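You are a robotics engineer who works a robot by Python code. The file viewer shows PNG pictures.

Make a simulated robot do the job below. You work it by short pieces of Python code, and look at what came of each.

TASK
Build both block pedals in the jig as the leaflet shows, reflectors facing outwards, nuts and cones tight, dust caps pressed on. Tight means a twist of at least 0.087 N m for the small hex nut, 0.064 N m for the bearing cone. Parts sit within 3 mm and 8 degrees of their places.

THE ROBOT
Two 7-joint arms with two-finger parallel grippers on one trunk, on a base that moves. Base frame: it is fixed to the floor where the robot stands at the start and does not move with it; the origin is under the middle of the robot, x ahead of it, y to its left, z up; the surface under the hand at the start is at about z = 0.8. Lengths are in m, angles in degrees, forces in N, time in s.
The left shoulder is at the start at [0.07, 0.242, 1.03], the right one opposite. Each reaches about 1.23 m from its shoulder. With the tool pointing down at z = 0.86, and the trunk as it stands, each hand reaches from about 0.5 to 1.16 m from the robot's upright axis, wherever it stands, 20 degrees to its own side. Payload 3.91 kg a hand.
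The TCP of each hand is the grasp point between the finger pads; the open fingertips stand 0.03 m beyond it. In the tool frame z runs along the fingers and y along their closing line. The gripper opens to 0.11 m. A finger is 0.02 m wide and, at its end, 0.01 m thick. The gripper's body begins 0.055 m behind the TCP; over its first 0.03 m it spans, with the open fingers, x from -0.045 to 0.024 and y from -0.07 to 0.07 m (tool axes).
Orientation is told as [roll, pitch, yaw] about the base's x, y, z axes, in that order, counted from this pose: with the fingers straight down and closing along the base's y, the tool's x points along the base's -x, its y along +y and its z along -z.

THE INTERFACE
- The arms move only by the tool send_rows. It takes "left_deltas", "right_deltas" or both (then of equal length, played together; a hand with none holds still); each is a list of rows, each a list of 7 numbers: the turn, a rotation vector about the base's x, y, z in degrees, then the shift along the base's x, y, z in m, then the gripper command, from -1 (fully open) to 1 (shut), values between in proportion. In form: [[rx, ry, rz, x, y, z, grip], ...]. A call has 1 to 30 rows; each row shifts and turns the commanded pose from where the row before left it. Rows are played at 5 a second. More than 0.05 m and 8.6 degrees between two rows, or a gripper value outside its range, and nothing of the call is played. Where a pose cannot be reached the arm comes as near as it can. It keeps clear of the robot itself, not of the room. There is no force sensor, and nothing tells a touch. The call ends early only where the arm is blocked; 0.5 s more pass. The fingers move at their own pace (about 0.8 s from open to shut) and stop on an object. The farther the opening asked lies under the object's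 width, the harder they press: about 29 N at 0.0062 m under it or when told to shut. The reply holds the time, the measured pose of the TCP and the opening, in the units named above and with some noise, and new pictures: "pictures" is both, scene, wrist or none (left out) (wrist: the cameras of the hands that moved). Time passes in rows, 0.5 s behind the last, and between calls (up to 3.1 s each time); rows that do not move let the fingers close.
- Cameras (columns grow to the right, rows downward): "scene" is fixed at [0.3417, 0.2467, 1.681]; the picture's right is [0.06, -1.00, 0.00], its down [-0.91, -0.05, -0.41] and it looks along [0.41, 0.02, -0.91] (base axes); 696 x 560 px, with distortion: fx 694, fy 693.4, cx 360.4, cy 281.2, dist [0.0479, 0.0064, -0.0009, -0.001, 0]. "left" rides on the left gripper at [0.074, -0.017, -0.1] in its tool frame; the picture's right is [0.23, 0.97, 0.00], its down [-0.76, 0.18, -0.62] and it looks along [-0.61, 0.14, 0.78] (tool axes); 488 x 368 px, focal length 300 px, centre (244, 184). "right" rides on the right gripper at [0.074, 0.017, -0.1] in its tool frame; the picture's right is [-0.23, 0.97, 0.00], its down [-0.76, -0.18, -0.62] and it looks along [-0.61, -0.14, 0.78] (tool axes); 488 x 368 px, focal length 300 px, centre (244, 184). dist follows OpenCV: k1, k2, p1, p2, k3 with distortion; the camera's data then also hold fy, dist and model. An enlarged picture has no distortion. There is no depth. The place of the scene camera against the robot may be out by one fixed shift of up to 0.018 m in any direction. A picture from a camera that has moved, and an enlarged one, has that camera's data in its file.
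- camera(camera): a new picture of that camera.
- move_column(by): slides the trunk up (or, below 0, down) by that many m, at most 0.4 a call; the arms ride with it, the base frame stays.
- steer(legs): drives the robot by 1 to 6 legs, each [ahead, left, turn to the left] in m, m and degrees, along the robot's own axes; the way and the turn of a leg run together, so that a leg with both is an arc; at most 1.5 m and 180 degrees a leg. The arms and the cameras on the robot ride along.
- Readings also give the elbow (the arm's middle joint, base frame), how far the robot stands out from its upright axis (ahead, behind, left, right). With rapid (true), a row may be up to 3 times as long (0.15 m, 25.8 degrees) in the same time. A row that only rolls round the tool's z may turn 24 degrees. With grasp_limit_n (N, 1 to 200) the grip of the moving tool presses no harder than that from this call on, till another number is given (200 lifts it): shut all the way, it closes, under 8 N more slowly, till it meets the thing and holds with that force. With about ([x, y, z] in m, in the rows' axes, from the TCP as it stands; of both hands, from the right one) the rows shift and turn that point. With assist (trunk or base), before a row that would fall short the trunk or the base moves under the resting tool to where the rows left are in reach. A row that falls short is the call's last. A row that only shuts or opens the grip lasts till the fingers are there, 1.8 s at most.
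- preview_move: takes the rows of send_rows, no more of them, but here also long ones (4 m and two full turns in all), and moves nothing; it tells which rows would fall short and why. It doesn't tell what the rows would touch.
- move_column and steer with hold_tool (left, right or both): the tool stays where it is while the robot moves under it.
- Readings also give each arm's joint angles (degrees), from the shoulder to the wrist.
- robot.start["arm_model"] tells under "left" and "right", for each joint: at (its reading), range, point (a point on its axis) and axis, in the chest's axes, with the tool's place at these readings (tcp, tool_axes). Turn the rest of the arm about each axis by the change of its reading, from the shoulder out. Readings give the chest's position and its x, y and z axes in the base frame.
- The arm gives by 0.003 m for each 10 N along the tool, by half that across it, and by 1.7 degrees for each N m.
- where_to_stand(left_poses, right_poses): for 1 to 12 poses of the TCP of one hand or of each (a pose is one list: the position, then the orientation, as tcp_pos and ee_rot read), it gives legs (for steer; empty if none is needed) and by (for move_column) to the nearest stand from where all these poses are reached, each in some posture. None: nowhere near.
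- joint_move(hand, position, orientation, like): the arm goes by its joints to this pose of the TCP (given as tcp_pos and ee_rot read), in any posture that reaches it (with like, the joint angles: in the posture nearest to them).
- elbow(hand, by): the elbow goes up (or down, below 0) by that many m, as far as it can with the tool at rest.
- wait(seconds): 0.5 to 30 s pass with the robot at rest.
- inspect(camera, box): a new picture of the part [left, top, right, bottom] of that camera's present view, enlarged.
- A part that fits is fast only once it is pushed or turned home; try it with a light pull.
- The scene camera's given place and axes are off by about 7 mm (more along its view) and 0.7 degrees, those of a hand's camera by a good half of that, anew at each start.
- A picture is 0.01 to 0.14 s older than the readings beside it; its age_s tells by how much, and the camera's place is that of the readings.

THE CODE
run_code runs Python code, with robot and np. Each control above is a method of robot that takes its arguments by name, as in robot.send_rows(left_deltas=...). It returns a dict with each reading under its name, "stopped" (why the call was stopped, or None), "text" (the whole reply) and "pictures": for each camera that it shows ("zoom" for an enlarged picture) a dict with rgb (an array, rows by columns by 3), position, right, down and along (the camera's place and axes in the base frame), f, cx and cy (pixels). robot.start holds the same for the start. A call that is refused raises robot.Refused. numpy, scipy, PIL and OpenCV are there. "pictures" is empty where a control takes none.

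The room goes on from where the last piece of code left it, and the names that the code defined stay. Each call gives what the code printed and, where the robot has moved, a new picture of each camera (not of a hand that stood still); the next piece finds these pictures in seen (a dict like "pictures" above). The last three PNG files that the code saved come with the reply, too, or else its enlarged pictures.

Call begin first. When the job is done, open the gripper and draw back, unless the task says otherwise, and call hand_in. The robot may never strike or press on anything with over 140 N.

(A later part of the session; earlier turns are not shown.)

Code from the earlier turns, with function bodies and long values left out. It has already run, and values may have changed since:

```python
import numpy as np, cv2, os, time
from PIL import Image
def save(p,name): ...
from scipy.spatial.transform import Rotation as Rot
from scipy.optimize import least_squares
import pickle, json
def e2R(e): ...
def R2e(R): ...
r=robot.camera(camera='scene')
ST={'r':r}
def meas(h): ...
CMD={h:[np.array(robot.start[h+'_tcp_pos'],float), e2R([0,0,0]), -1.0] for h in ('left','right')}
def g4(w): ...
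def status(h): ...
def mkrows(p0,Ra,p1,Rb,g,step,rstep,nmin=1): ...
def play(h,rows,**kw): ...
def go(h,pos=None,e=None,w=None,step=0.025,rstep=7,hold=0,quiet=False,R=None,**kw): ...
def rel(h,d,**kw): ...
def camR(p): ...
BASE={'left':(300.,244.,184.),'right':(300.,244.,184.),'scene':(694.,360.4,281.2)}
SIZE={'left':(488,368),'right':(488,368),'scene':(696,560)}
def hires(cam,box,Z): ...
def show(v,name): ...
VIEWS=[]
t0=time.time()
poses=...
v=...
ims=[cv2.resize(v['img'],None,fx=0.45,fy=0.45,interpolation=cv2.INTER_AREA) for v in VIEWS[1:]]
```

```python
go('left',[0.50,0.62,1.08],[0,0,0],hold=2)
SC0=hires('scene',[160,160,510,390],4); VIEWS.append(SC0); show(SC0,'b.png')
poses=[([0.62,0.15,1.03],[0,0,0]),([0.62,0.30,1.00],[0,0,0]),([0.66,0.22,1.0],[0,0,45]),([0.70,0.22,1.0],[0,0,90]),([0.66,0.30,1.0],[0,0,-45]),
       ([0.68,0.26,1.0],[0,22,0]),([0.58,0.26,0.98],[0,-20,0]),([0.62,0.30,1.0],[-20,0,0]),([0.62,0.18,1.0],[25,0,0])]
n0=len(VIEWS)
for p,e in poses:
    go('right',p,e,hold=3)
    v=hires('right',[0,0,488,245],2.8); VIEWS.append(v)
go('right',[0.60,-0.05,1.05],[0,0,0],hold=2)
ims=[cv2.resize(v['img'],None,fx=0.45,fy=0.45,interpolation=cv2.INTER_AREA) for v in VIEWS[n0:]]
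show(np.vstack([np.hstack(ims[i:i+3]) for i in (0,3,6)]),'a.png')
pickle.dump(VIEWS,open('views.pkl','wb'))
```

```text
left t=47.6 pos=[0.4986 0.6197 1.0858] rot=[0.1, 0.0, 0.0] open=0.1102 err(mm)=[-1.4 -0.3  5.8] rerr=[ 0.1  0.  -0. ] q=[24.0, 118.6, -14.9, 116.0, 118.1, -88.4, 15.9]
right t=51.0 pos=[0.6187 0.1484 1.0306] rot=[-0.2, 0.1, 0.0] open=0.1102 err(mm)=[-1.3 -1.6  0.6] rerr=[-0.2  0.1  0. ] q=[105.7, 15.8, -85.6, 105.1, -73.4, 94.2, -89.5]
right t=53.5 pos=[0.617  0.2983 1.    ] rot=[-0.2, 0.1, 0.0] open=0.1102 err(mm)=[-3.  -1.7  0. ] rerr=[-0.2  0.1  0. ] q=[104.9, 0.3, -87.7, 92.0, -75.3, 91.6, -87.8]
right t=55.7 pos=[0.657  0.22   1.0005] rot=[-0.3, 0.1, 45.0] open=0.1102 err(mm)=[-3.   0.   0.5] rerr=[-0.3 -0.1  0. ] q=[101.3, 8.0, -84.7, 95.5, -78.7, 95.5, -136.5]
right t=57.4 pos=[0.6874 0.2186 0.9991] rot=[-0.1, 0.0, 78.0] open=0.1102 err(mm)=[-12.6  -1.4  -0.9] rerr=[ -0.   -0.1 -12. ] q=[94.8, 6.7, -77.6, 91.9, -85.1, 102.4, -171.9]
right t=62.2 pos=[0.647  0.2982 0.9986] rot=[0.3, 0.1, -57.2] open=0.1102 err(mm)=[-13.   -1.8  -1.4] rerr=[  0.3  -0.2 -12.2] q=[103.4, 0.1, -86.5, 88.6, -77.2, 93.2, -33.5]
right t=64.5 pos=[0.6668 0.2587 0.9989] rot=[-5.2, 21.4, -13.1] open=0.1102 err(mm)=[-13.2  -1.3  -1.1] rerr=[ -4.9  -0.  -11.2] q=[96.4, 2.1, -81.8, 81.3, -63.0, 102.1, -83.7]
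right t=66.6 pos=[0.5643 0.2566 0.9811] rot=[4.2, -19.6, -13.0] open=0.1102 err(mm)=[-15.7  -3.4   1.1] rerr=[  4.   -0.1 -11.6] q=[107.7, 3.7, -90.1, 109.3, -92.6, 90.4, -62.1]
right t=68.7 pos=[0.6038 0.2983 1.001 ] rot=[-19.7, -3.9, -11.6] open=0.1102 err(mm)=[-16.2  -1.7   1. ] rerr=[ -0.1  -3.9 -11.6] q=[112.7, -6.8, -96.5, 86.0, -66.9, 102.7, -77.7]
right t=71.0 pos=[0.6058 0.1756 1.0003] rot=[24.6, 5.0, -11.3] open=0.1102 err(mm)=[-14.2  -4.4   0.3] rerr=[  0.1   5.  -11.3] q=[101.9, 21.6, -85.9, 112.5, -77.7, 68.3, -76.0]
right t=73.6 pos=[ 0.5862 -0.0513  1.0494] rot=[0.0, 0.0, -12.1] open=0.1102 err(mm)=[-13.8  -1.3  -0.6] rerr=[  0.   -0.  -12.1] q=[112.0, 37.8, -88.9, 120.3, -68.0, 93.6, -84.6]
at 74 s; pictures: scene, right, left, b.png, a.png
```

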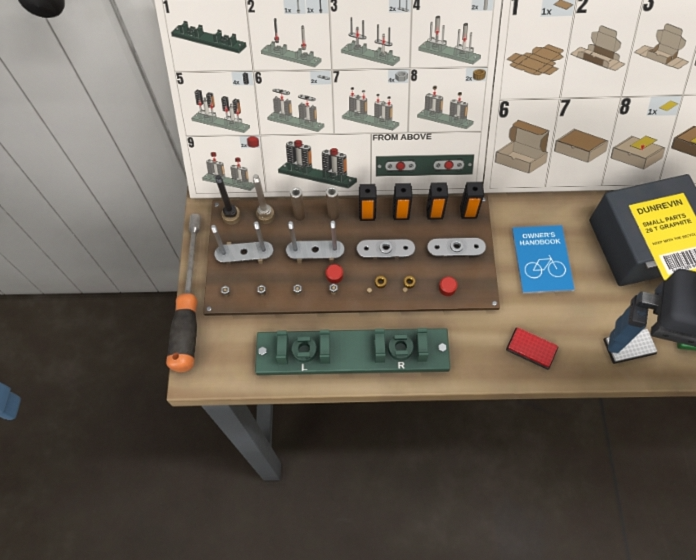

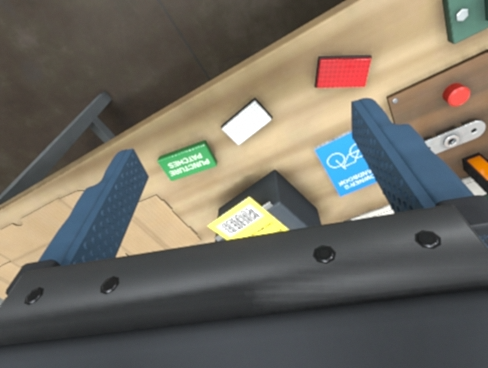

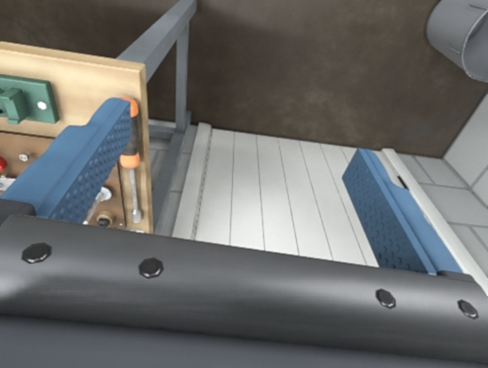

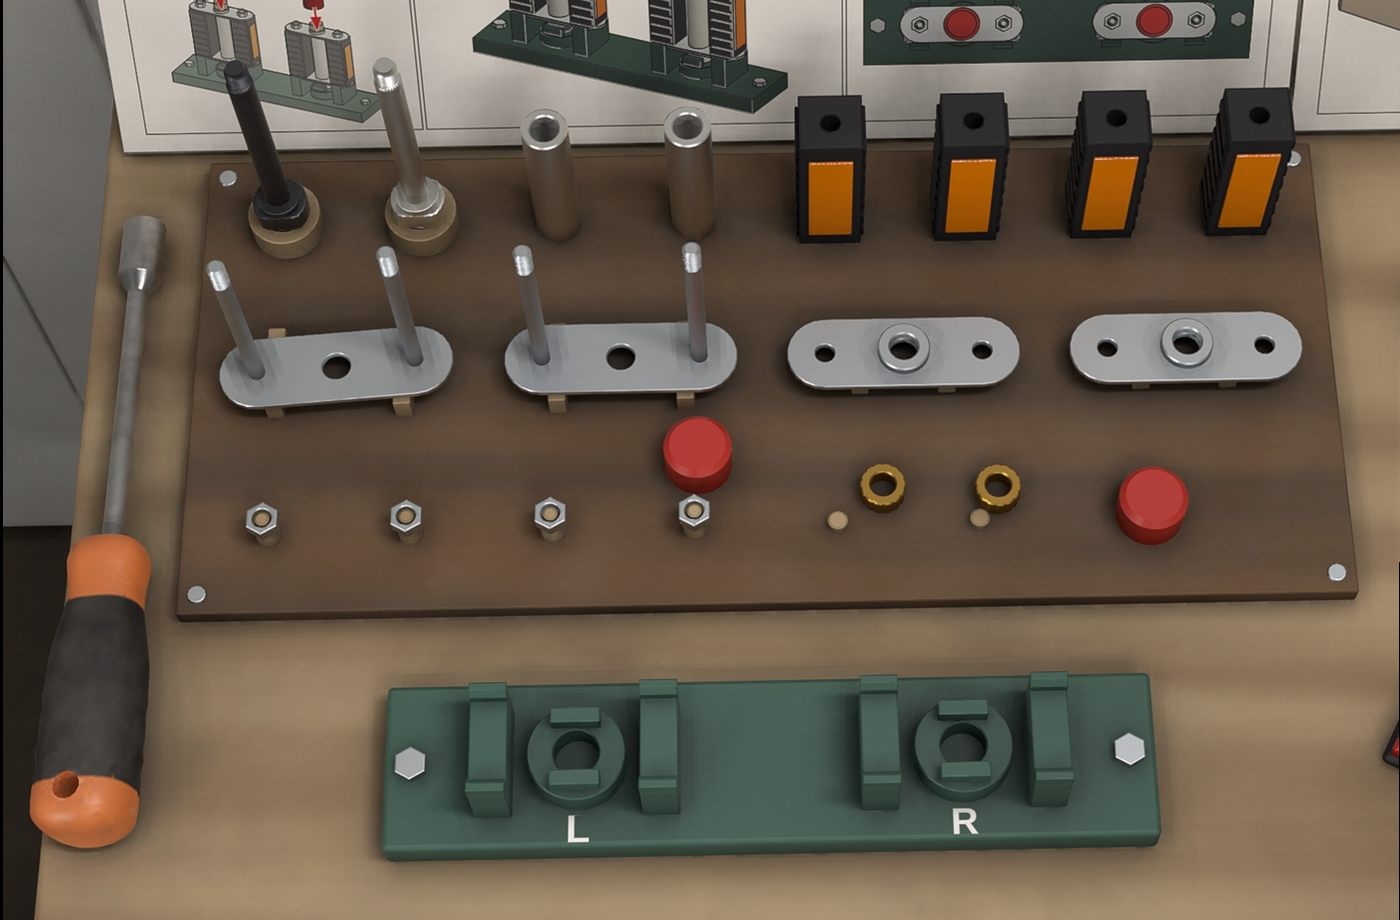

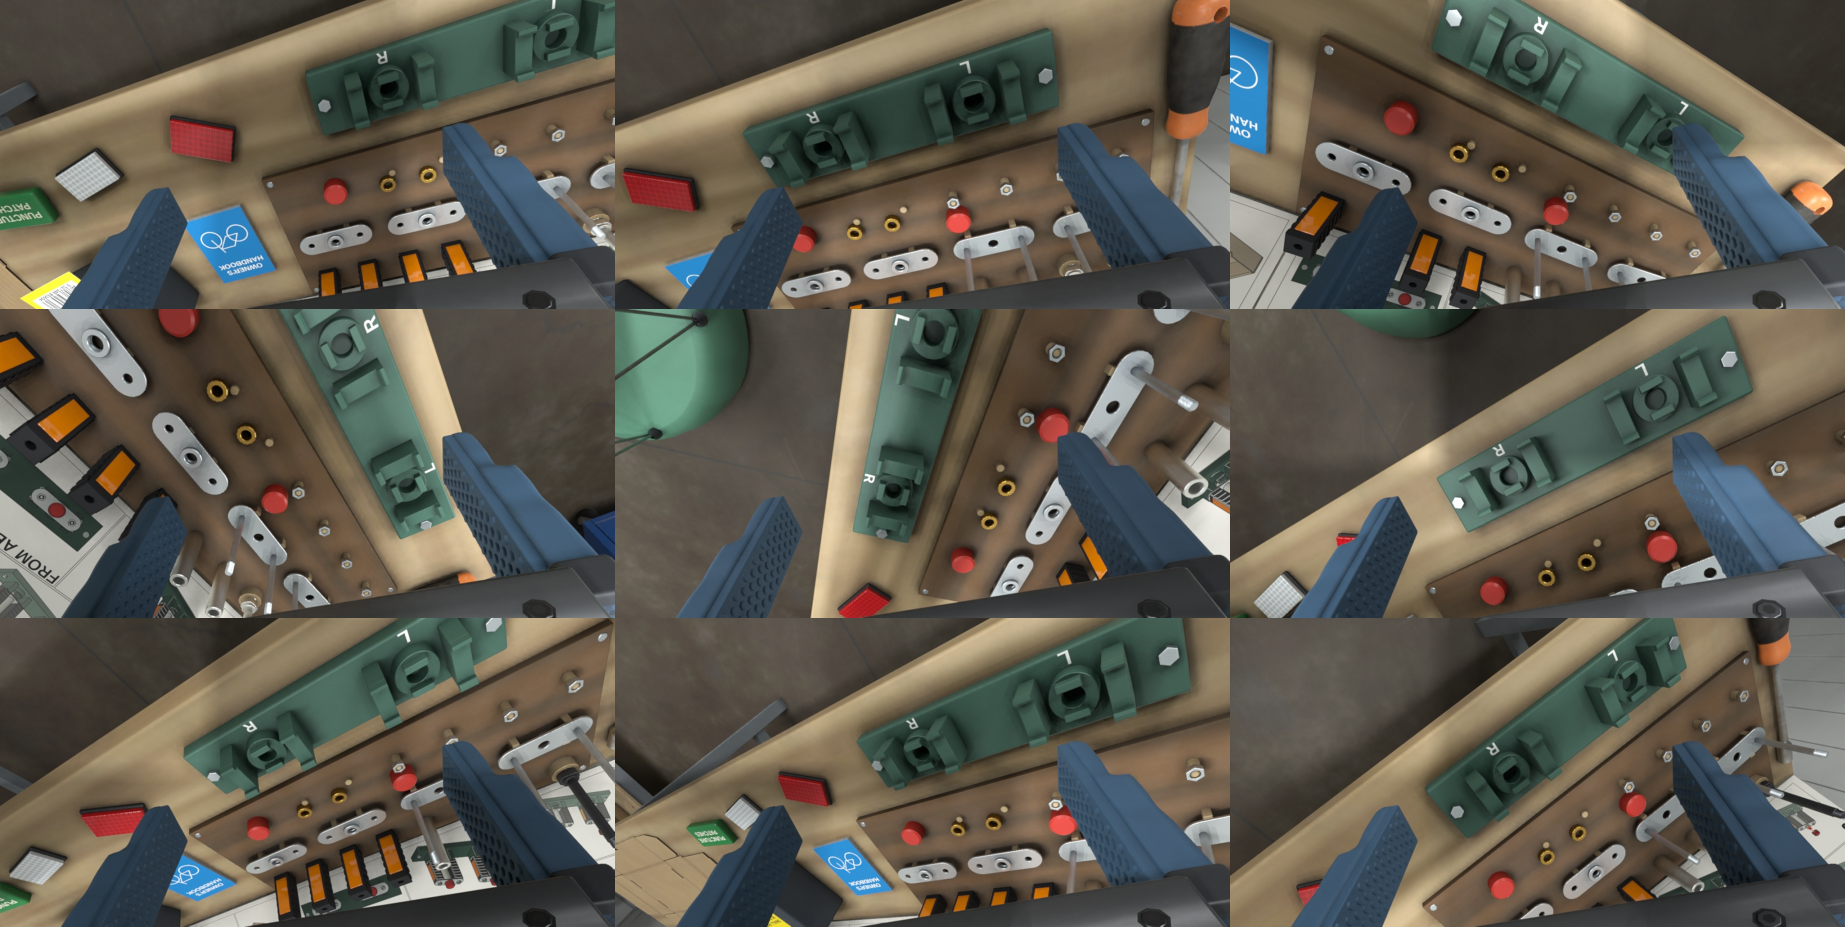

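```python
STD=('time:','left_','right_','trunk travel','robot x','stands out','chest ','left joints allow','right joints allow')
def extra(r): return [l for l in r['text'].split('\n') if not l.startswith(STD)]
def play(h,rows,**kw):
    for i in range(0,len(rows),30):
        ch=rows[i:i+30]
        r=robot.send_rows(**{h+'_deltas':ch},**kw); ST['r']=r
        for w in ch:
            CMD[h][0]=CMD[h][0]+np.array(w[3:6]); CMD[h][1]=Rot.from_rotvec(w[:3],degrees=True).as_matrix()@CMD[h][1]; CMD[h][2]=w[6]
        ex=extra(r)
        if ex: print('TEXT:',ex)
        if r['stopped'] or any('short' in l for l in ex):
            print('STOPPED',r['stopped']); status(h)
            p,R=meas(h); CMD[h][0]=p; CMD[h][1]=R
            raise RuntimeError('stopped')
    return r
ST['r']=robot.wait(seconds=0.5)
p,R=meas('right'); CMD['right'][0]=p; CMD['right'][1]=R
go('right',[0.60,-0.05,1.05],[0,0,0],hold=2); status('left')

# calibration: per camera delta (rotvec in camera axes, shift in camera axes)
CAL={c:np.zeros(6) for c in ('left','right','scene')}
def pose(v,cal=None):
    c=(cal or CAL)[v['cam']]
    R=v['R']@Rot.from_rotvec(c[:3]).as_matrix(); P=v['P']+v['R']@c[3:6]
    if 'd' in v and cal is None:
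        R=Rot.from_rotvec(v['d'][:3]).as_matrix()@R; P=P+v['d'][3:]
    return P,R
def proj(v,X,cal=None):
    P,R=pose(v,cal); Y=(np.asarray(X,float)-P)@R
    return np.stack([v['f']*Y[...,0]/Y[...,2]+v['cx'],v['f']*Y[...,1]/Y[...,2]+v['cy']],-1)
def ray(v,uv):
    P,R=pose(v); d=R@np.array([(uv[0]-v['cx'])/v['f'],(uv[1]-v['cy'])/v['f'],1]); return P,d/np.linalg.norm(d)
def atz(v,uv,z):
    P,d=ray(v,uv); return P+d*(z-P[2])/d[2]
def ortho(v,c,half=0.012,res=0.0001,halfy=None):
    # top view: up=+x, left=+y
    n=int(round(2*half/res))+1; m=int(round(2*(halfy or half)/res))+1
    a=(np.arange(n)-(n-1)/2)*res; b=(np.arange(m)-(m-1)/2)*res
    X=np.stack([c[0]-a[:,None]+0*b[None,:],c[1]-b[None,:]+0*a[:,None],np.full((n,m),c[2])],-1)
    uv=proj(v,X).astype(np.float32)
    return cv2.remap(v['img'],uv[...,0],uv[...,1],cv2.INTER_CUBIC)
FE={'JL':((409,763),.817),'JR':((1129,748),.817),'rFL':((196,594),.808),'rFR':((1337,572),.808),
    'n1':((262,519),.83),'n2':((406,516),.83),'n3':((550,513),.83),'n4':((694,510),.83),'cp1':((838,520),.812),'cp2':((980,517),.812),
    'h1':((337,365),.82),'h2':((621,356),.82),'t1a':((825,353),.817),'t1b':((982,350),.817),'t2a':((1107,348),.817),'t2b':((1264,344),.817),'c1':((883,485),.815),'c2':((998,485),.815)}
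PT={k:atz(SC0,uv,z) for k,(uv,z) in FE.items()}
for k in PT: print(k,PT[k])
def montage(half=0.015,res=0.0004,keys=None,views=None):
    rows=[]
    for k in (keys or PT):
        row=[]
        for v in (views or VIEWS):
            o=ortho(v,PT[k],half,res).copy(); n=o.shape[0]//2; o[n,n]=(0,255,0); o[n-1:n+2,n]=(0,255,0);o[n,n-1:n+2]=(0,255,0); o[0]=255;o[:,0]=255; row.append(o)
        rows.append(np.hstack(row))
    return np.vstack(rows)
show(montage(),'a.png')
```

```text
right t=75.2 pos=[ 0.6018 -0.0503  1.0497] rot=[-0.3, 0.1, 0.1] open=0.1102 err(mm)=[ 1.8 -0.3 -0.3] rerr=[-0.3  0.1  0.1] q=[110.4, 37.1, -88.0, 118.5, -69.0, 94.7, -97.5]
left t=75.2 pos=[0.497  0.6185 1.0849] rot=[0.1, 0.0, 0.0] open=0.1102 err(mm)=[-3.  -1.5  4.9] rerr=[ 0.1  0.  -0. ] q=[23.9, 118.8, -14.9, 116.1, 118.3, -88.2, 15.9]
JL [0.6254 0.3919 0.817 ]
JR [0.6445 0.157  0.817 ]
rFL [0.684  0.4726 0.808 ]
rFR [0.715 0.086 0.808]
n1 [0.7036 0.4489 0.83  ]
n2 [0.7075 0.4009 0.83  ]
n3 [0.7115 0.3528 0.83  ]
n4 [0.7154 0.3048 0.83  ]
cp1 [0.7225 0.2566 0.812 ]
cp2 [0.7265 0.2082 0.812 ]
h1 [0.7674 0.4334 0.82  ]
h2 [0.7767 0.3352 0.82  ]
t1a [0.7836 0.2645 0.817 ]
t1b [0.788  0.2098 0.817 ]
t2a [0.7914 0.1662 0.817 ]
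t2b [0.7962 0.1114 0.817 ]
c1 [0.7351 0.2419 0.815 ]
c2 [0.7375 0.2025 0.815 ]
at 75 s; pictures: scene, right, a.png
```

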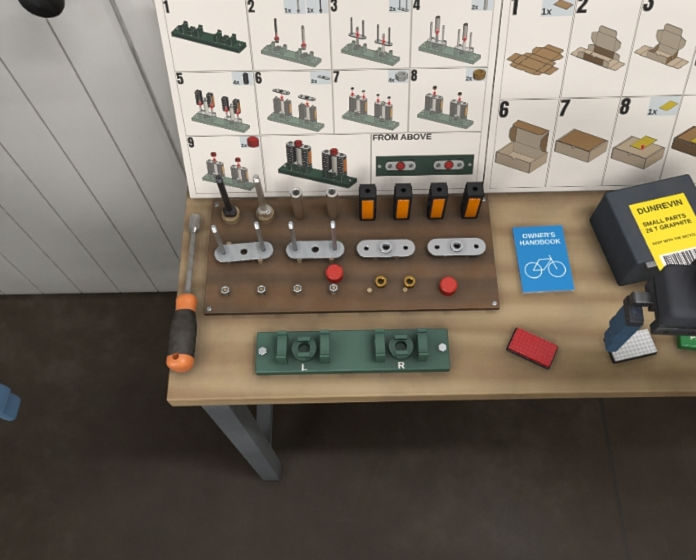

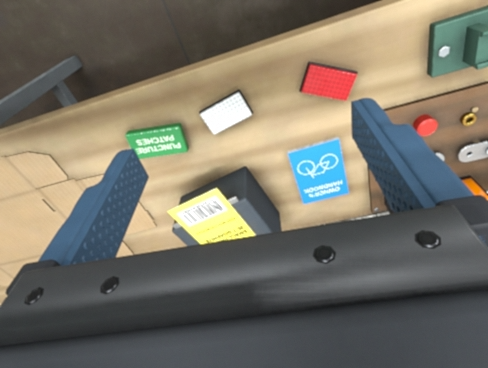

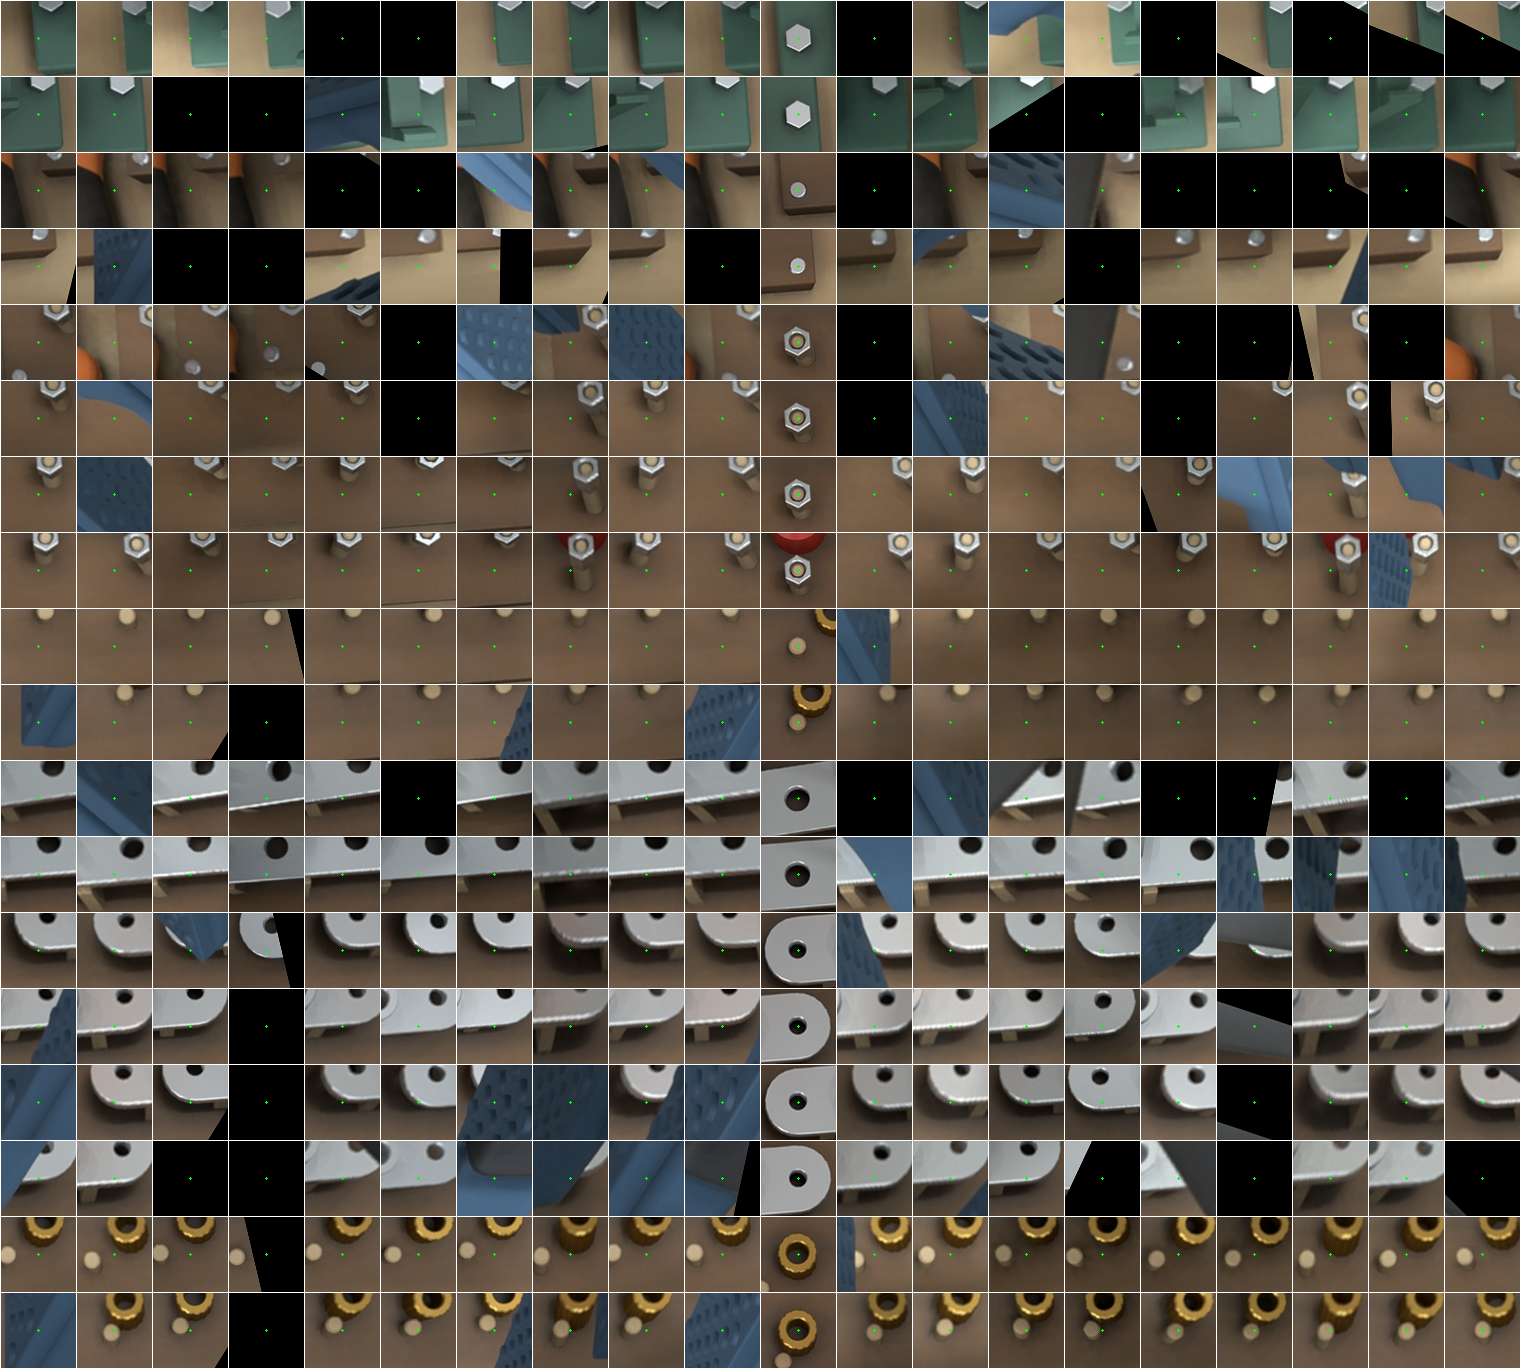

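```python
HALF={k:0.0065 for k in PT}
for k in ('rFL','rFR','cp1','cp2'): HALF[k]=0.0045
for k in ('JL','JR','c1','c2'): HALF[k]=0.008
def match(v,k,c,T,search,res=0.0002):
    o=ortho(v,c,HALF[k]+search,res)
    m=cv2.matchTemplate(o.astype(np.float32),T.astype(np.float32),cv2.TM_CCOEFF_NORMED)
    i,j=np.unravel_index(np.argmax(m),m.shape); s=m[i,j]
    if i in (0,m.shape[0]-1) or j in (0,m.shape[1]-1): return None,0
    di=0.5*(m[i-1,j]-m[i+1,j])/(m[i-1,j]-2*s+m[i+1,j]); dj=0.5*(m[i,j-1]-m[i,j+1])/(m[i,j-1]-2*s+m[i,j+1])
    X=np.array([c[0]-(i+di-(m.shape[0]-1)/2)*res,c[1]-(j+dj-(m.shape[1]-1)/2)*res,c[2]])
    return proj(v,X),s
TPL={k:ortho(SC0,PT[k],HALF[k],0.0002) for k in PT}
OBS=[(10,k,np.array(FE[k][0],float)) for k in PT]
for i,v in enumerate(VIEWS):
    if v['cam']=='scene': continue
    for k in PT:
        uv,s=match(v,k,PT[k]+[0.0125,-0.004,0],TPL[k],0.008)
        if s>0.7: OBS.append((i,k,uv))
print(len(OBS))
def BA(OBS,perview=False,sig_d=(0.001,0.0004)):
    keys=list(PT); nv=len(VIEWS)
    x0=np.concatenate([CAL['left'],CAL['right'],CAL['scene']]+[PT[k] for k in keys]+([np.zeros(6*nv)] if perview else []))
    vi=np.array([o[0] for o in OBS]); ki=np.array([keys.index(o[1]) for o in OBS]); UV=np.array([o[2] for o in OBS])
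    F=np.array([[v['f'],v['cx'],v['cy']] for v in VIEWS])[vi]
    def res(x,raw=False):
        cal={'left':x[:6],'right':x[6:12],'scene':x[12:18]}; X=x[18:18+3*len(keys)].reshape(-1,3)
        PR=[pose(v,cal) for v in VIEWS]; P=np.array([a[0] for a in PR]); R=np.array([a[1] for a in PR])
        if perview:
            d=x[18+3*len(keys):].reshape(-1,6); R=Rot.from_rotvec(d[:,:3]).as_matrix()@R; P=P+d[:,3:]
        Y=np.einsum('ni,nij->nj',X[ki]-P[vi],R[vi])
        e=(Y[:,:2]/Y[:,2:]*F[:,:1]+F[:,1:]-UV)/F[:,:1]*Y[:,2:]*1000
        if raw: return e
        pr=[x[:3]/0.01,x[3:6]/0.005,x[6:9]/0.01,x[9:12]/0.005,x[12:15]/0.015,x[15:18]/0.015]
        if perview: pr+=[d[:,:3].ravel()/sig_d[0],d[:,3:].ravel()/sig_d[1]]
        return np.concatenate([e.ravel()/0.15]+pr)
    s=least_squares(res,x0,loss='soft_l1',f_scale=2,x_scale=0.001,max_nfev=60)
    x=s.x; CAL.update(left=x[:6].copy(),right=x[6:12].copy(),scene=x[12:18].copy())
    for i,k in enumerate(keys): PT[k]=x[18+3*i:21+3*i].copy()
    e=res(x,True); print('rms mm',np.sqrt(np.median((e**2).sum(1))),np.sqrt((e**2).sum(1).mean()))
    for c in CAL: print(c,np.degrees(CAL[c][:3]),CAL[c][3:]*1000)
    return e,(x[18+3*len(keys):].reshape(-1,6) if perview else None)
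e,_=BA(OBS)
for k in PT: print(k,PT[k])
for i in range(len(VIEWS)):
    m=[j for j,o in enumerate(OBS) if o[0]==i]; print(i,len(m),np.median(e[m],0),np.median(np.linalg.norm(e[m],axis=1)))
show(montage(0.008,0.0002),'a.png')
```

```text
258
rms mm 0.6557693816463823 0.9268677355869384
left [-0.3777 -0.3083  0.3816] [ 0.7015 -3.4426 -3.5116]
right [-0.0522 -0.7043  0.2351] [ 4.1908 -0.8599 -7.5371]
scene [ 0.2777 -0.2608  0.6828] [10.8123 -6.5099 12.8442]
JL [0.6403 0.3858 0.8171]
JR [0.6562 0.1532 0.8174]
rFL [0.6998 0.4662 0.807 ]
rFR [0.7251 0.0826 0.8084]
n1 [0.7221 0.4442 0.8216]
n2 [0.7258 0.3962 0.8212]
n3 [0.7288 0.3477 0.8214]
n4 [0.7321 0.2994 0.8216]
cp1 [0.7351 0.251  0.8115]
cp2 [0.7384 0.2029 0.8118]
h1 [0.7827 0.4267 0.8186]
h2 [0.7902 0.3284 0.819 ]
t1a [0.7945 0.2581 0.8194]
t1b [0.7982 0.2039 0.8196]
t2a [0.8006 0.161  0.8201]
t2b [0.8041 0.1069 0.8207]
c1 [0.7475 0.2363 0.8147]
c2 [0.7493 0.1972 0.8149]
0 14 [-0.3675  0.5224] 0.6476227355493335
1 13 [0.5044 1.1169] 1.220616302702023
2 14 [ 0.3926 -0.4245] 0.6010092293018625
3 9 [-0.5898 -0.0147] 0.5926050970146869
4 15 [-0.714   0.0674] 0.7627388225749349
5 13 [0.3455 0.4232] 0.5674259015986945
6 13 [ 1.0627 -0.5502] 1.3173865095926987
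7 16 [-0.0877  0.0274] 0.3206035012791508
8 15 [-0.178  -1.2185] 1.2520859948444458
9 13 [-0.1893 -0.1866] 0.28740292668177864
10 18 [0.0406 0.0064] 0.13617958852785697
11 10 [-1.0543  1.0604] 1.4967502888961435
12 13 [ 0.7741 -0.7133] 1.0569744217480566
13 13 [0.3642 0.1615] 0.42790309762119133
14 12 [-1.5774  0.1295] 1.5868737576443
15 11 [-0.1728 -0.1663] 0.3063354008715213
16 9 [0.3094 0.3605] 0.4920852205123541
17 14 [-0.4773  0.2495] 0.6309347970320773
18 11 [ 1.7156 -0.2347] 1.7247799250770597
19 12 [-0.1075 -0.6515] 0.7520695263053827
at 75 s; pictures: a.png
```

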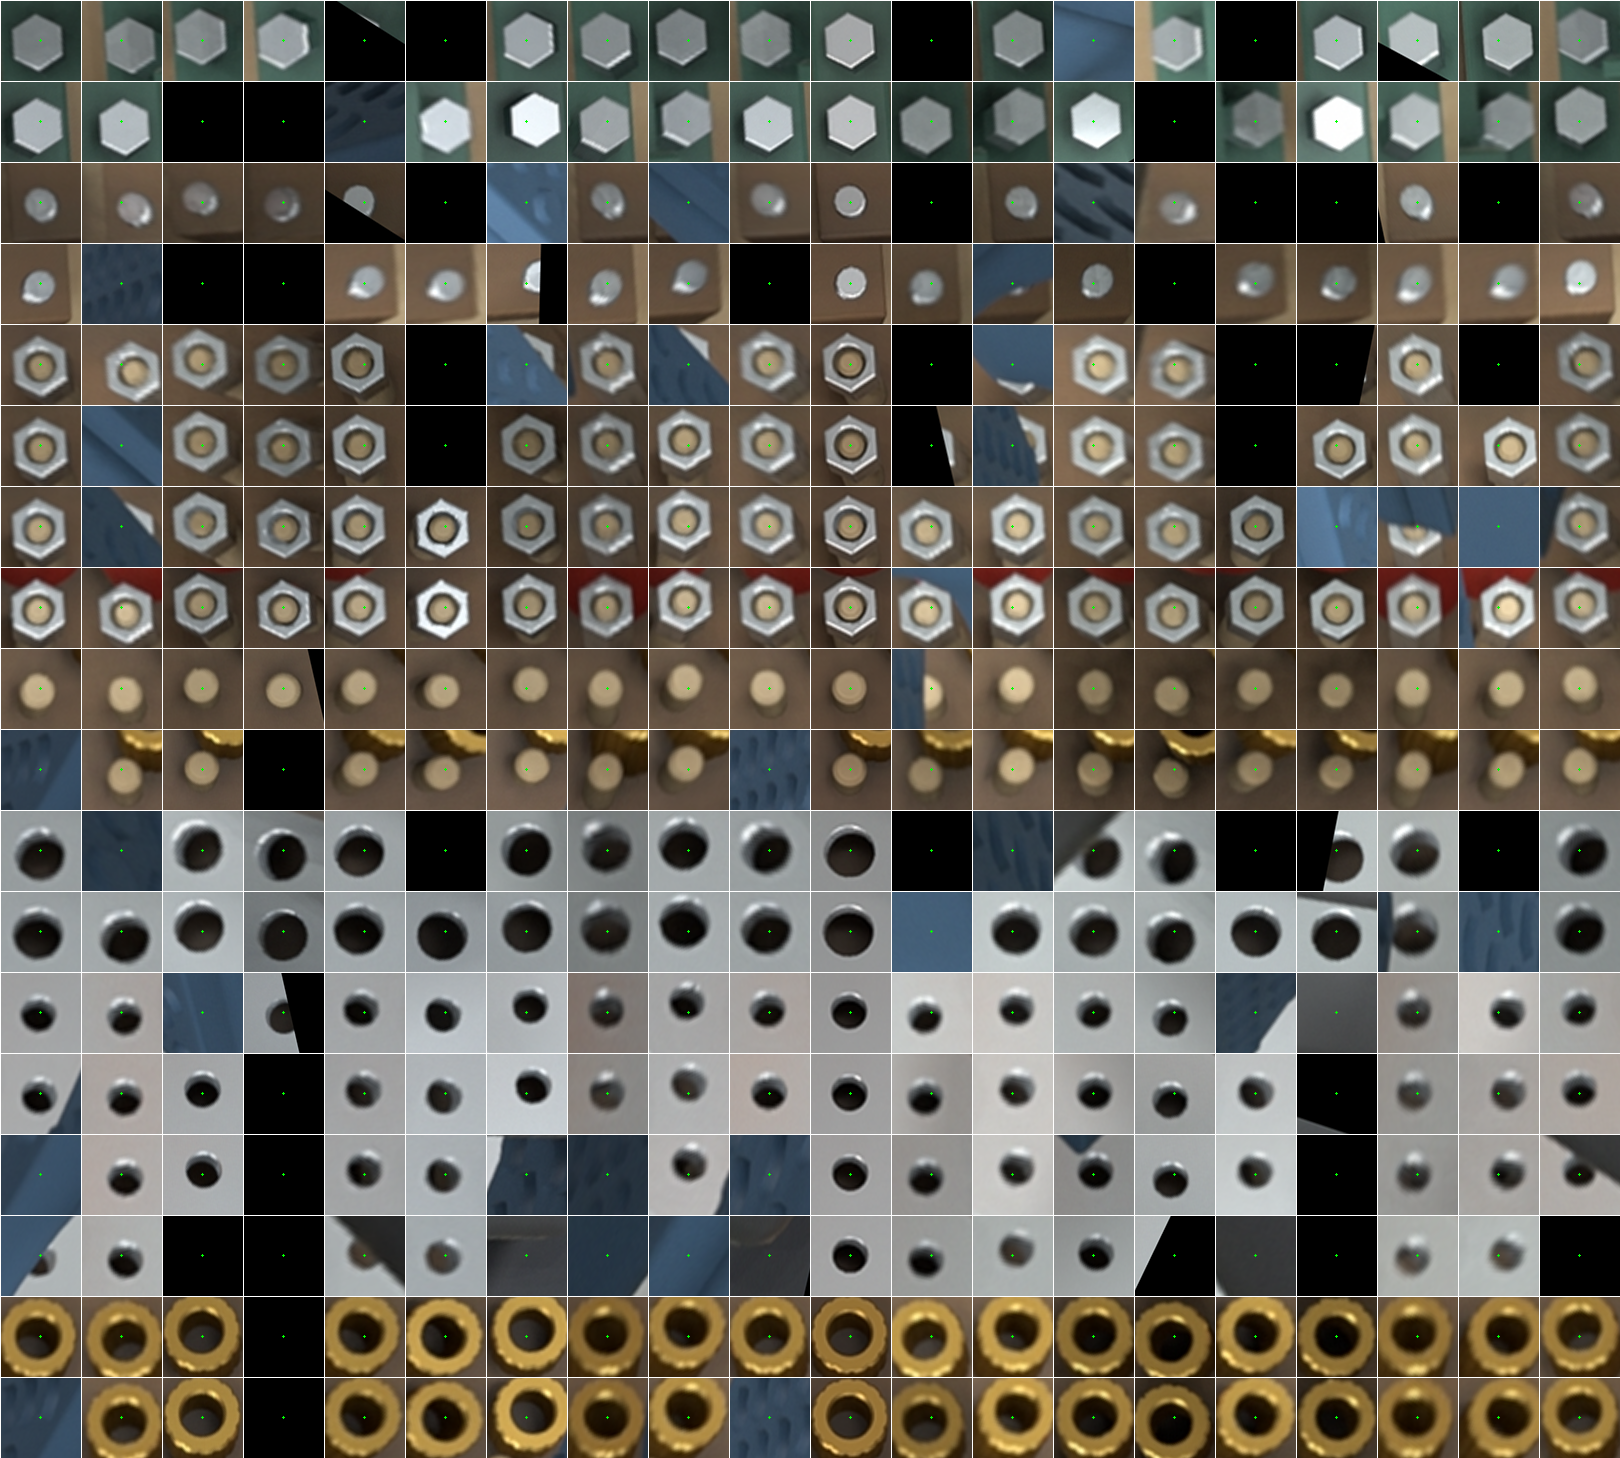

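```python
e,D=BA(OBS,perview=True,sig_d=(0.001,0.0008))
for i,v in enumerate(VIEWS):
    if v['cam']=='scene': continue
    p,R=v['tcp'][v['cam']]
    print(i,v['cam'],'cam in tool',(R.T@(v['P']-p))*1000,'D',np.degrees(D[i,:3]).round(2),(D[i,3:]*1000).round(1))
for k in PT: print(k,PT[k])
go('left',[0.62,0.33,1.0],[0,0,0])
for i in range(6):
    ST['r']=robot.wait(seconds=1.0); status('left'); print(ST['r']['left_elbow'],ST['r']['chest position'])
for i in range(4):
    go('left',hold=4); print(ST['r']['left_elbow'],ST['r']['chest position'])
```

```text
rms mm 0.04758175975007321 0.10906178388024274
left [-0.1688  0.0892  0.2369] [-1.3305 -2.3522 -2.0243]
right [-0.0535 -0.4726  0.1411] [ 3.4525 -0.7889 -6.9069]
scene [ 0.1132 -0.01    0.4055] [ 6.1213 -9.1726 17.1106]
0 left cam in tool [  73.5769  -16.5    -101.2717] D [-0.03 -0.03 -0.  ] [ 0.1 -0.6  0.5]
1 left cam in tool [ 73.9715 -15.9286 -98.199 ] D [ 0.07 -0.02 -0.03] [0.8 0.8 1.1]
2 left cam in tool [  72.4767  -18.1188 -100.6905] D [-0.01  0.01 -0.01] [-0.8 -0.  -0. ]
3 left cam in tool [ 72.4047 -17.6277 -99.2359] D [-0.   -0.02 -0.03] [-0.1 -0.1  0.4]
4 left cam in tool [  73.6451  -16.0513 -101.487 ] D [0.   0.01 0.04] [-0.1 -1.1 -0.6]
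5 left cam in tool [ 73.2301 -17.3467 -99.9699] D [-0.01 -0.02  0.01] [ 0.2 -0.1 -0.1]
6 left cam in tool [  73.0686  -17.5704 -101.1877] D [ 0.02  0.02 -0.07] [-0.4  0.8 -1.1]
7 left cam in tool [  73.5818  -17.0516 -100.683 ] D [-0.01 -0.    0.  ] [-0.3 -0.1  0.5]
8 left cam in tool [  72.7466  -15.4678 -102.345 ] D [-0.04  0.03  0.03] [-0.5 -1.1 -0.5]
9 left cam in tool [  73.      -17.1857 -100.4348] D [-0.03 -0.01  0.02] [-0.3 -0.3 -0. ]
11 right cam in tool [ 75.0744  16.5513 -99.9275] D [-0.04 -0.02  0.03] [ 1.1 -0.7 -0.2]
12 right cam in tool [ 73.6737  15.6527 -99.5268] D [ 0.06  0.02 -0.08] [-0.4  0.7 -0.1]
13 right cam in tool [ 74.7031  16.307  -99.7565] D [ 0.03 -0.01  0.01] [ 0.2  0.4 -0.1]
14 right cam in tool [  73.7078   19.531  -100.2342] D [ 0.   -0.01  0.04] [ 1.3 -0.6  0.9]
15 right cam in tool [  73.9804   15.9757 -102.0888] D [ 0.    0.03 -0.02] [-0.4  0.3 -0.2]
16 right cam in tool [  75.0697   15.7166 -100.7686] D [-0.02 -0.01  0.04] [ 0.2  0.2 -0.1]
17 right cam in tool [  73.7547   17.1625 -102.0268] D [-0.01 -0.   -0.02] [ 0.2 -0.4 -0.2]
18 right cam in tool [ 73.8557  14.5343 -99.236 ] D [ 0.04  0.01 -0.  ] [ 0.4  1.4 -0. ]
19 right cam in tool [  73.7886   16.2463 -100.9428] D [0.02 0.02 0.01] [-0.9  0.3  0.1]
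JL [0.64   0.3856 0.8177]
JR [0.6569 0.1539 0.8178]
rFL [0.6986 0.4651 0.8079]
rFR [0.7262 0.0834 0.8081]
n1 [0.7211 0.4434 0.8223]
n2 [0.7246 0.3955 0.8223]
n3 [0.7281 0.3476 0.8223]
n4 [0.7317 0.2997 0.8224]
cp1 [0.7349 0.2516 0.8122]
cp2 [0.7383 0.2038 0.8124]
h1 [0.7808 0.426  0.8199]
h2 [0.7891 0.3289 0.82  ]
t1a [0.7938 0.2589 0.8201]
t1b [0.7977 0.2051 0.8201]
t2a [0.8006 0.1622 0.8202]
t2b [0.8049 0.1083 0.8204]
c1 [0.7472 0.2369 0.8153]
c2 [0.7492 0.1981 0.8154]
left t=78.2 pos=[0.6183 0.3274 1.0028] rot=[0.2, 0.1, 0.0] open=0.1102 err(mm)=[-1.7 -2.6  2.8] rerr=[ 0.2  0.1 -0. ] q=[-22.1, 133.7, 24.8, 122.0, 123.2, -66.8, 43.3]
left t=79.2 pos=[0.6181 0.3273 1.0033] rot=[0.1, 0.0, 0.0] open=0.1102 err(mm)=[-1.9 -2.7  3.3] rerr=[ 0.1  0.  -0. ] q=[-22.1, 133.7, 24.8, 122.0, 123.2, -66.7, 43.2]
[0.2489, 0.6241, 1.3729] [0.0094, 0.0016, 1.0296]
left t=80.2 pos=[0.618  0.3274 1.0033] rot=[0.1, 0.0, 0.0] open=0.1102 err(mm)=[-2.  -2.6  3.3] rerr=[ 0.1  0.  -0. ] q=[-22.1, 133.7, 24.8, 122.0, 123.2, -66.7, 43.2]
[0.2489, 0.6241, 1.3729] [0.0094, 0.0016, 1.0296]
left t=81.2 pos=[0.618  0.3274 1.0033] rot=[0.1, 0.0, 0.0] open=0.1102 err(mm)=[-2.  -2.6  3.3] rerr=[ 0.1  0.  -0. ] q=[-22.1, 133.7, 24.8, 122.0, 123.2, -66.7, 43.2]
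[0.2489, 0.6241, 1.3729] [0.0094, 0.0016, 1.0296]
left t=82.2 pos=[0.618  0.3274 1.0033] rot=[0.1, 0.0, 0.0] open=0.1102 err(mm)=[-2.  -2.6  3.3] rerr=[ 0.1  0.  -0. ] q=[-22.1, 133.7, 24.8, 122.0, 123.2, -66.7, 43.2]
[0.2489, 0.6241, 1.3729] [0.0094, 0.0016, 1.0296]
left t=83.2 pos=[0.6181 0.3274 1.0033] rot=[0.1, 0.0, 0.0] open=0.1102 err(mm)=[-1.9 -2.6  3.3] rerr=[ 0.1  0.  -0. ] q=[-22.1, 133.7, 24.8, 122.0, 123.2, -66.7, 43.2]
[0.2489, 0.6241, 1.3729] [0.0094, 0.0016, 1.0296]
left t=84.2 pos=[0.618  0.3274 1.0033] rot=[0.1, 0.0, 0.0] open=0.1102 err(mm)=[-2.  -2.6  3.3] rerr=[ 0.1  0.  -0. ] q=[-22.1, 133.7, 24.8, 122.0, 123.2, -66.7, 43.2]
[0.2489, 0.6241, 1.3729] [0.0094, 0.0016, 1.0296]
left t=85.2 pos=[0.618  0.3274 1.0033] rot=[0.1, 0.0, 0.0] open=0.1102 err(mm)=[-2.  -2.6  3.3] rerr=[ 0.1  0.  -0. ] q=[-22.1, 133.7, 24.8, 122.0, 123.2, -66.7, 43.2]
[0.2489, 0.6241, 1.3729] [0.0094, 0.0016, 1.0296]
left t=86.3 pos=[0.618  0.3274 1.0033] rot=[0.1, 0.0, 0.0] open=0.1102 err(mm)=[-2.  -2.6  3.3] rerr=[ 0.1  0.  -0. ] q=[-22.1, 133.7, 24.8, 122.0, 123.2, -66.7, 43.2]
[0.2489, 0.6241, 1.3729] [0.0094, 0.0016, 1.0296]
left t=87.4 pos=[0.618  0.3274 1.0033] rot=[0.1, 0.0, 0.0] open=0.1102 err(mm)=[-2.  -2.6  3.3] rerr=[ 0.1  0.  -0. ] q=[-22.1, 133.7, 24.8, 122.0, 123.2, -66.7, 43.2]
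[0.2489, 0.6241, 1.3729] [0.0094, 0.0016, 1.0296]
left t=88.5 pos=[0.618  0.3274 1.0033] rot=[0.1, 0.0, 0.0] open=0.1102 err(mm)=[-2.  -2.6  3.3] rerr=[ 0.1  0.  -0. ] q=[-22.1, 133.7, 24.8, 122.0, 123.2, -66.7, 43.2]
[0.2489, 0.6241, 1.3729] [0.0094, 0.0016, 1.0296]
at 89 s; pictures: scene, left
```

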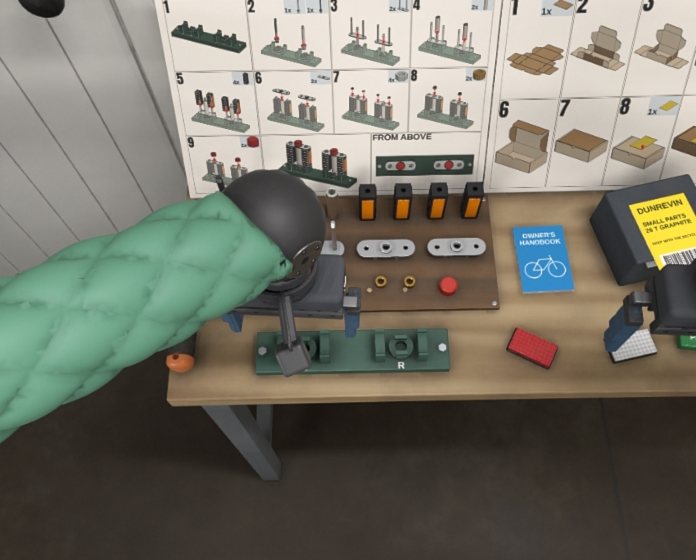

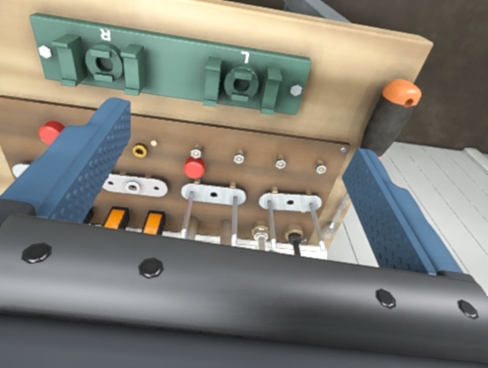

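```python
cmds={0:([0.62,0.33,1.05],[0,0,0])}
for i,pe in enumerate([([0.62,0.20,1.00],[0,0,0]),([0.66,0.28,1.0],[0,0,45]),([0.70,0.28,1.0],[0,0,90]),([0.66,0.33,1.0],[0,0,-45]),([0.70,0.33,1.0],[0,0,-90]),
       ([0.68,0.30,1.0],[0,22,0]),([0.58,0.30,0.98],[0,-20,0]),([0.62,0.36,1.0],[-20,0,0]),([0.62,0.26,1.0],[20,0,0])]): cmds[i+1]=pe
def pnp(v,obs):
    X=np.array([PT[k] for k,uv in obs]); UV=np.array([uv for k,uv in obs])
    w=dict(v)
    def f(d):
        w['d']=d; return (proj(w,X)-UV).ravel()
    s=least_squares(f,np.zeros(6),loss='soft_l1',f_scale=0.3,x_scale=0.001); w['d']=s.x
    return pose(w)
TRUE={i:pnp(VIEWS[i],[(k,uv) for j,k,uv in OBS if j==i]) for i in range(len(VIEWS))}
def fit_he(src,idx):
    def f(x,raw=False):
        out=[]
        for i in idx:
            p,R=src(i); P,Rc=TRUE[i]
            W=Rot.from_rotvec(x[3:6]).as_matrix(); c=np.array([0.65,0.3,1.0])
            Pw=c+(1+x[9])*W@(P-c)+x[6:9]
            out.append((Pw-(p+R@x[:3]))*1000)
        out=np.array(out)
        return out if raw else np.concatenate([out.ravel(),x[3:6]*50,[x[9]*50]])
    s=least_squares(f,np.r_[0.074,-0.017,-0.1,np.zeros(7)]); print(s.x); e=f(s.x,True); print(e.round(1).T,'rms',e.std())
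idx=range(10)
print('cmd'); fit_he(lambda i:(np.array(cmds[i][0]),e2R(cmds[i][1])),idx)
print('tcp'); fit_he(lambda i:VIEWS[i]['tcp']['left'],idx)
print('pic'); fit_he(lambda i:(VIEWS[i]['P']-VIEWS[i]['tcp']['left'][1]@np.array([0.074,-0.017,-0.1]),VIEWS[i]['tcp']['left'][1]),idx)
for i in idx:
    print(i,(TRUE[i][1].T@e2R(cmds[i][1]))[0], Rot.from_matrix(VIEWS[i]['R'].T@TRUE[i][1]).as_rotvec(degrees=True))
```

```text
cmd
[ 0.0746 -0.0192 -0.0993  0.0022 -0.0035  0.0067  0.0019  0.0013 -0.0007 -0.0125]
[[ 1.2 -1.7 -0.8 -0.4  0.3  0.1 -0.6  1.5 -0.2  0.6]
 [-0.4 -0.7 -0.5  0.8  0.5  0.5  0.9  0.4  0.3 -1.7]
 [-0.5  0.8  0.5 -0.8 -0.3  0.6 -0.4 -0.4  0.3  0.2]] rms 0.7515779206111276
tcp
[ 0.0762 -0.019  -0.1028 -0.0029 -0.0043 -0.001   0.0007 -0.0007  0.0019  0.0044]
[[-0.7 -0.   0.5  0.1  0.6  0.2 -0.5 -0.   0.1 -0.2]
 [-0.   1.1 -0.6  0.5 -0.5 -0.1  0.2 -0.6  0.3 -0.3]
 [ 1.1 -1.1  0.5  0.3  0.2 -0.9 -0.2  0.1  0.4 -0.2]] rms 0.5122459863039225
pic
[ 0.077  -0.0183 -0.1007  0.0032 -0.0021 -0.0043  0.0007  0.0008  0.0002  0.0054]
[[-0.1  0.5 -0.4  0.2  0.2  0.5 -0.1 -0.2  0.1 -0.6]
 [-0.4  0.4 -0.   0.1 -0.9  0.6  0.7  0.5 -0.7 -0.2]
 [ 0.6  0.7 -0.2  0.8 -0.3  0.2 -1.1  0.1  0.  -0.8]] rms 0.49833155870022317
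0 [ 0.2252  0.9743 -0.0032] [-0.2358  0.048   0.2085]
1 [ 0.2247  0.9744 -0.0026] [-0.2016  0.1277  0.3087]
2 [ 0.2257  0.9742 -0.0064] [-0.1407  0.0433  0.2321]
3 [ 0.2261  0.9741 -0.0054] [-0.0579 -0.0489  0.1967]
4 [ 0.2249  0.9744 -0.0031] [-0.1291  0.1302  0.2031]
5 [ 0.2267  0.974  -0.    ] [-0.2343  0.1205  0.2632]
6 [ 0.2237  0.9746 -0.0072] [-0.1602  0.0328  0.3222]
7 [ 0.226   0.9741 -0.0001] [-0.1633  0.0879  0.2327]
8 [0.2219 0.9751 0.0003] [-0.1389  0.116   0.1767]
9 [ 0.2249  0.9744 -0.0038] [-0.1943  0.0835  0.1819]
at 89 s; pictures: none, as the robot has not moved
```

```python
for i,v in enumerate(VIEWS): v['d']=D[i].copy()
TPL={k:ortho(SC0,PT[k],HALF[k],0.0002) for k in PT}
GONE=set()
def reg(v,keys=None,search=0.004,verbose=True,thr=0.75):
    """register a view on known features"""
    v['d']=np.zeros(6); obs=[]
    for k in (keys or PT):
        if k in GONE: continue
        P,R=pose(v)
        if ((PT[k]-P)@R)[2]<0.03: continue
        u=proj(v,PT[k])
        if not(10<u[0]<v['img'].shape[1]-10 and 10<u[1]<v['img'].shape[0]-10): continue
        uv,s=match(v,k,PT[k],TPL[k],search)
        if s>thr: obs.append((k,uv))
    if not obs: print('no features'); return v
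    X=np.array([PT[k] for k,uv in obs]); UV=np.array([uv for k,uv in obs]); sc=np.linalg.norm(X-pose(v)[0],axis=1)[:,None]/v['f']*1000
    def f(d):
        v['d']=d; return np.r_[((proj(v,X)-UV)*sc).ravel()/0.08,d[:3]/0.001,d[3:]/0.0008]
    s=least_squares(f,np.zeros(6),loss='soft_l1',f_scale=1.5,x_scale=0.001); v['d']=s.x
    v['obs']=obs
    if verbose: print('reg',len(obs),'d',np.degrees(s.x[:3]).round(2),(s.x[3:]*1000).round(1),'res',np.median(np.linalg.norm((proj(v,X)-UV)*sc,axis=1)).round(3))
    return v
n0=len(VIEWS)
for p,e in [([0.76,0.42,1.0],[0,0,4]),([0.76,0.32,1.0],[0,0,4]),([0.76,0.17,1.0],[0,0,4]),([0.79,0.38,1.0],[0,0,70]),([0.79,0.42,1.0],[0,0,-60])]:
    go('left',p,e,hold=1)
    v=reg(hires('left',[0,0,488,245],2.8)); VIEWS.append(v)
go('left',[0.76,0.42,1.0],[0,0,4])
show(np.vstack([VIEWS[n0]['img'],VIEWS[n0+2]['img']]),'a.png')
show(np.vstack([VIEWS[n0+3]['img'],VIEWS[n0+4]['img']]),'b.png')
```

```text
left t=90.5 pos=[0.7594 0.4205 1.0008] rot=[-0.1, -0.1, 3.8] open=0.1102 err(mm)=[-0.6  0.5  0.8] rerr=[-0.1 -0.1 -0.2] q=[-32.7, 134.9, 26.1, 100.9, 124.7, -70.1, 31.6]
reg 4 d [ 0.02 -0.   -0.01] [ 1.5  0.7 -2. ] res 0.052
left t=91.8 pos=[0.7559 0.3186 1.0035] rot=[0.0, -0.1, 3.9] open=0.1102 err(mm)=[-4.1 -1.4  3.5] rerr=[ 0.  -0.1 -0.1] q=[-40.1, 135.7, 40.0, 104.0, 120.5, -73.5, 43.9]
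reg 11 d [-0.02 -0.03 -0.01] [ 0.5  0.8 -1.2] res 0.052
left t=94.0 pos=[0.7581 0.1663 1.0021] rot=[0.0, -0.1, 3.9] open=0.1102 err(mm)=[-1.9 -3.7  2.1] rerr=[ 0.  -0.1 -0.1] q=[-48.0, 144.7, 52.0, 103.8, 120.3, -73.5, 56.6]
reg 13 d [-0.03  0.01  0.05] [ 0.6 -0.2  0.2] res 0.051
left t=96.6 pos=[0.7882 0.3808 1.0021] rot=[0.3, 0.0, 69.7] open=0.1102 err(mm)=[-1.8  0.8  2.1] rerr=[ 0.1  0.3 -0.3] q=[-40.0, 135.1, 36.1, 97.7, 121.8, -74.1, 101.6]
reg 4 d [-0.09  0.01 -0.01] [-0.4 -1.2  0.7] res 0.092
left t=101.5 pos=[0.7863 0.4191 1.0046] rot=[-0.3, -0.1, -59.7] open=0.1102 err(mm)=[-3.7 -0.9  4.6] rerr=[-0.2  0.2  0.3] q=[-48.8, 126.0, 51.3, 96.4, 112.3, -84.1, -26.4]
reg 7 d [-0.08 -0.01 -0.05] [ 0.1 -0.1  0.1] res 0.072
left t=103.9 pos=[0.7563 0.4173 1.0028] rot=[0.0, 0.0, 4.1] open=0.1102 err(mm)=[-3.7 -2.7  2.8] rerr=[0.  0.  0.1] q=[-42.1, 126.0, 43.5, 101.0, 114.4, -80.8, 38.1]
at 104 s; pictures: scene, left, a.png, b.png
```

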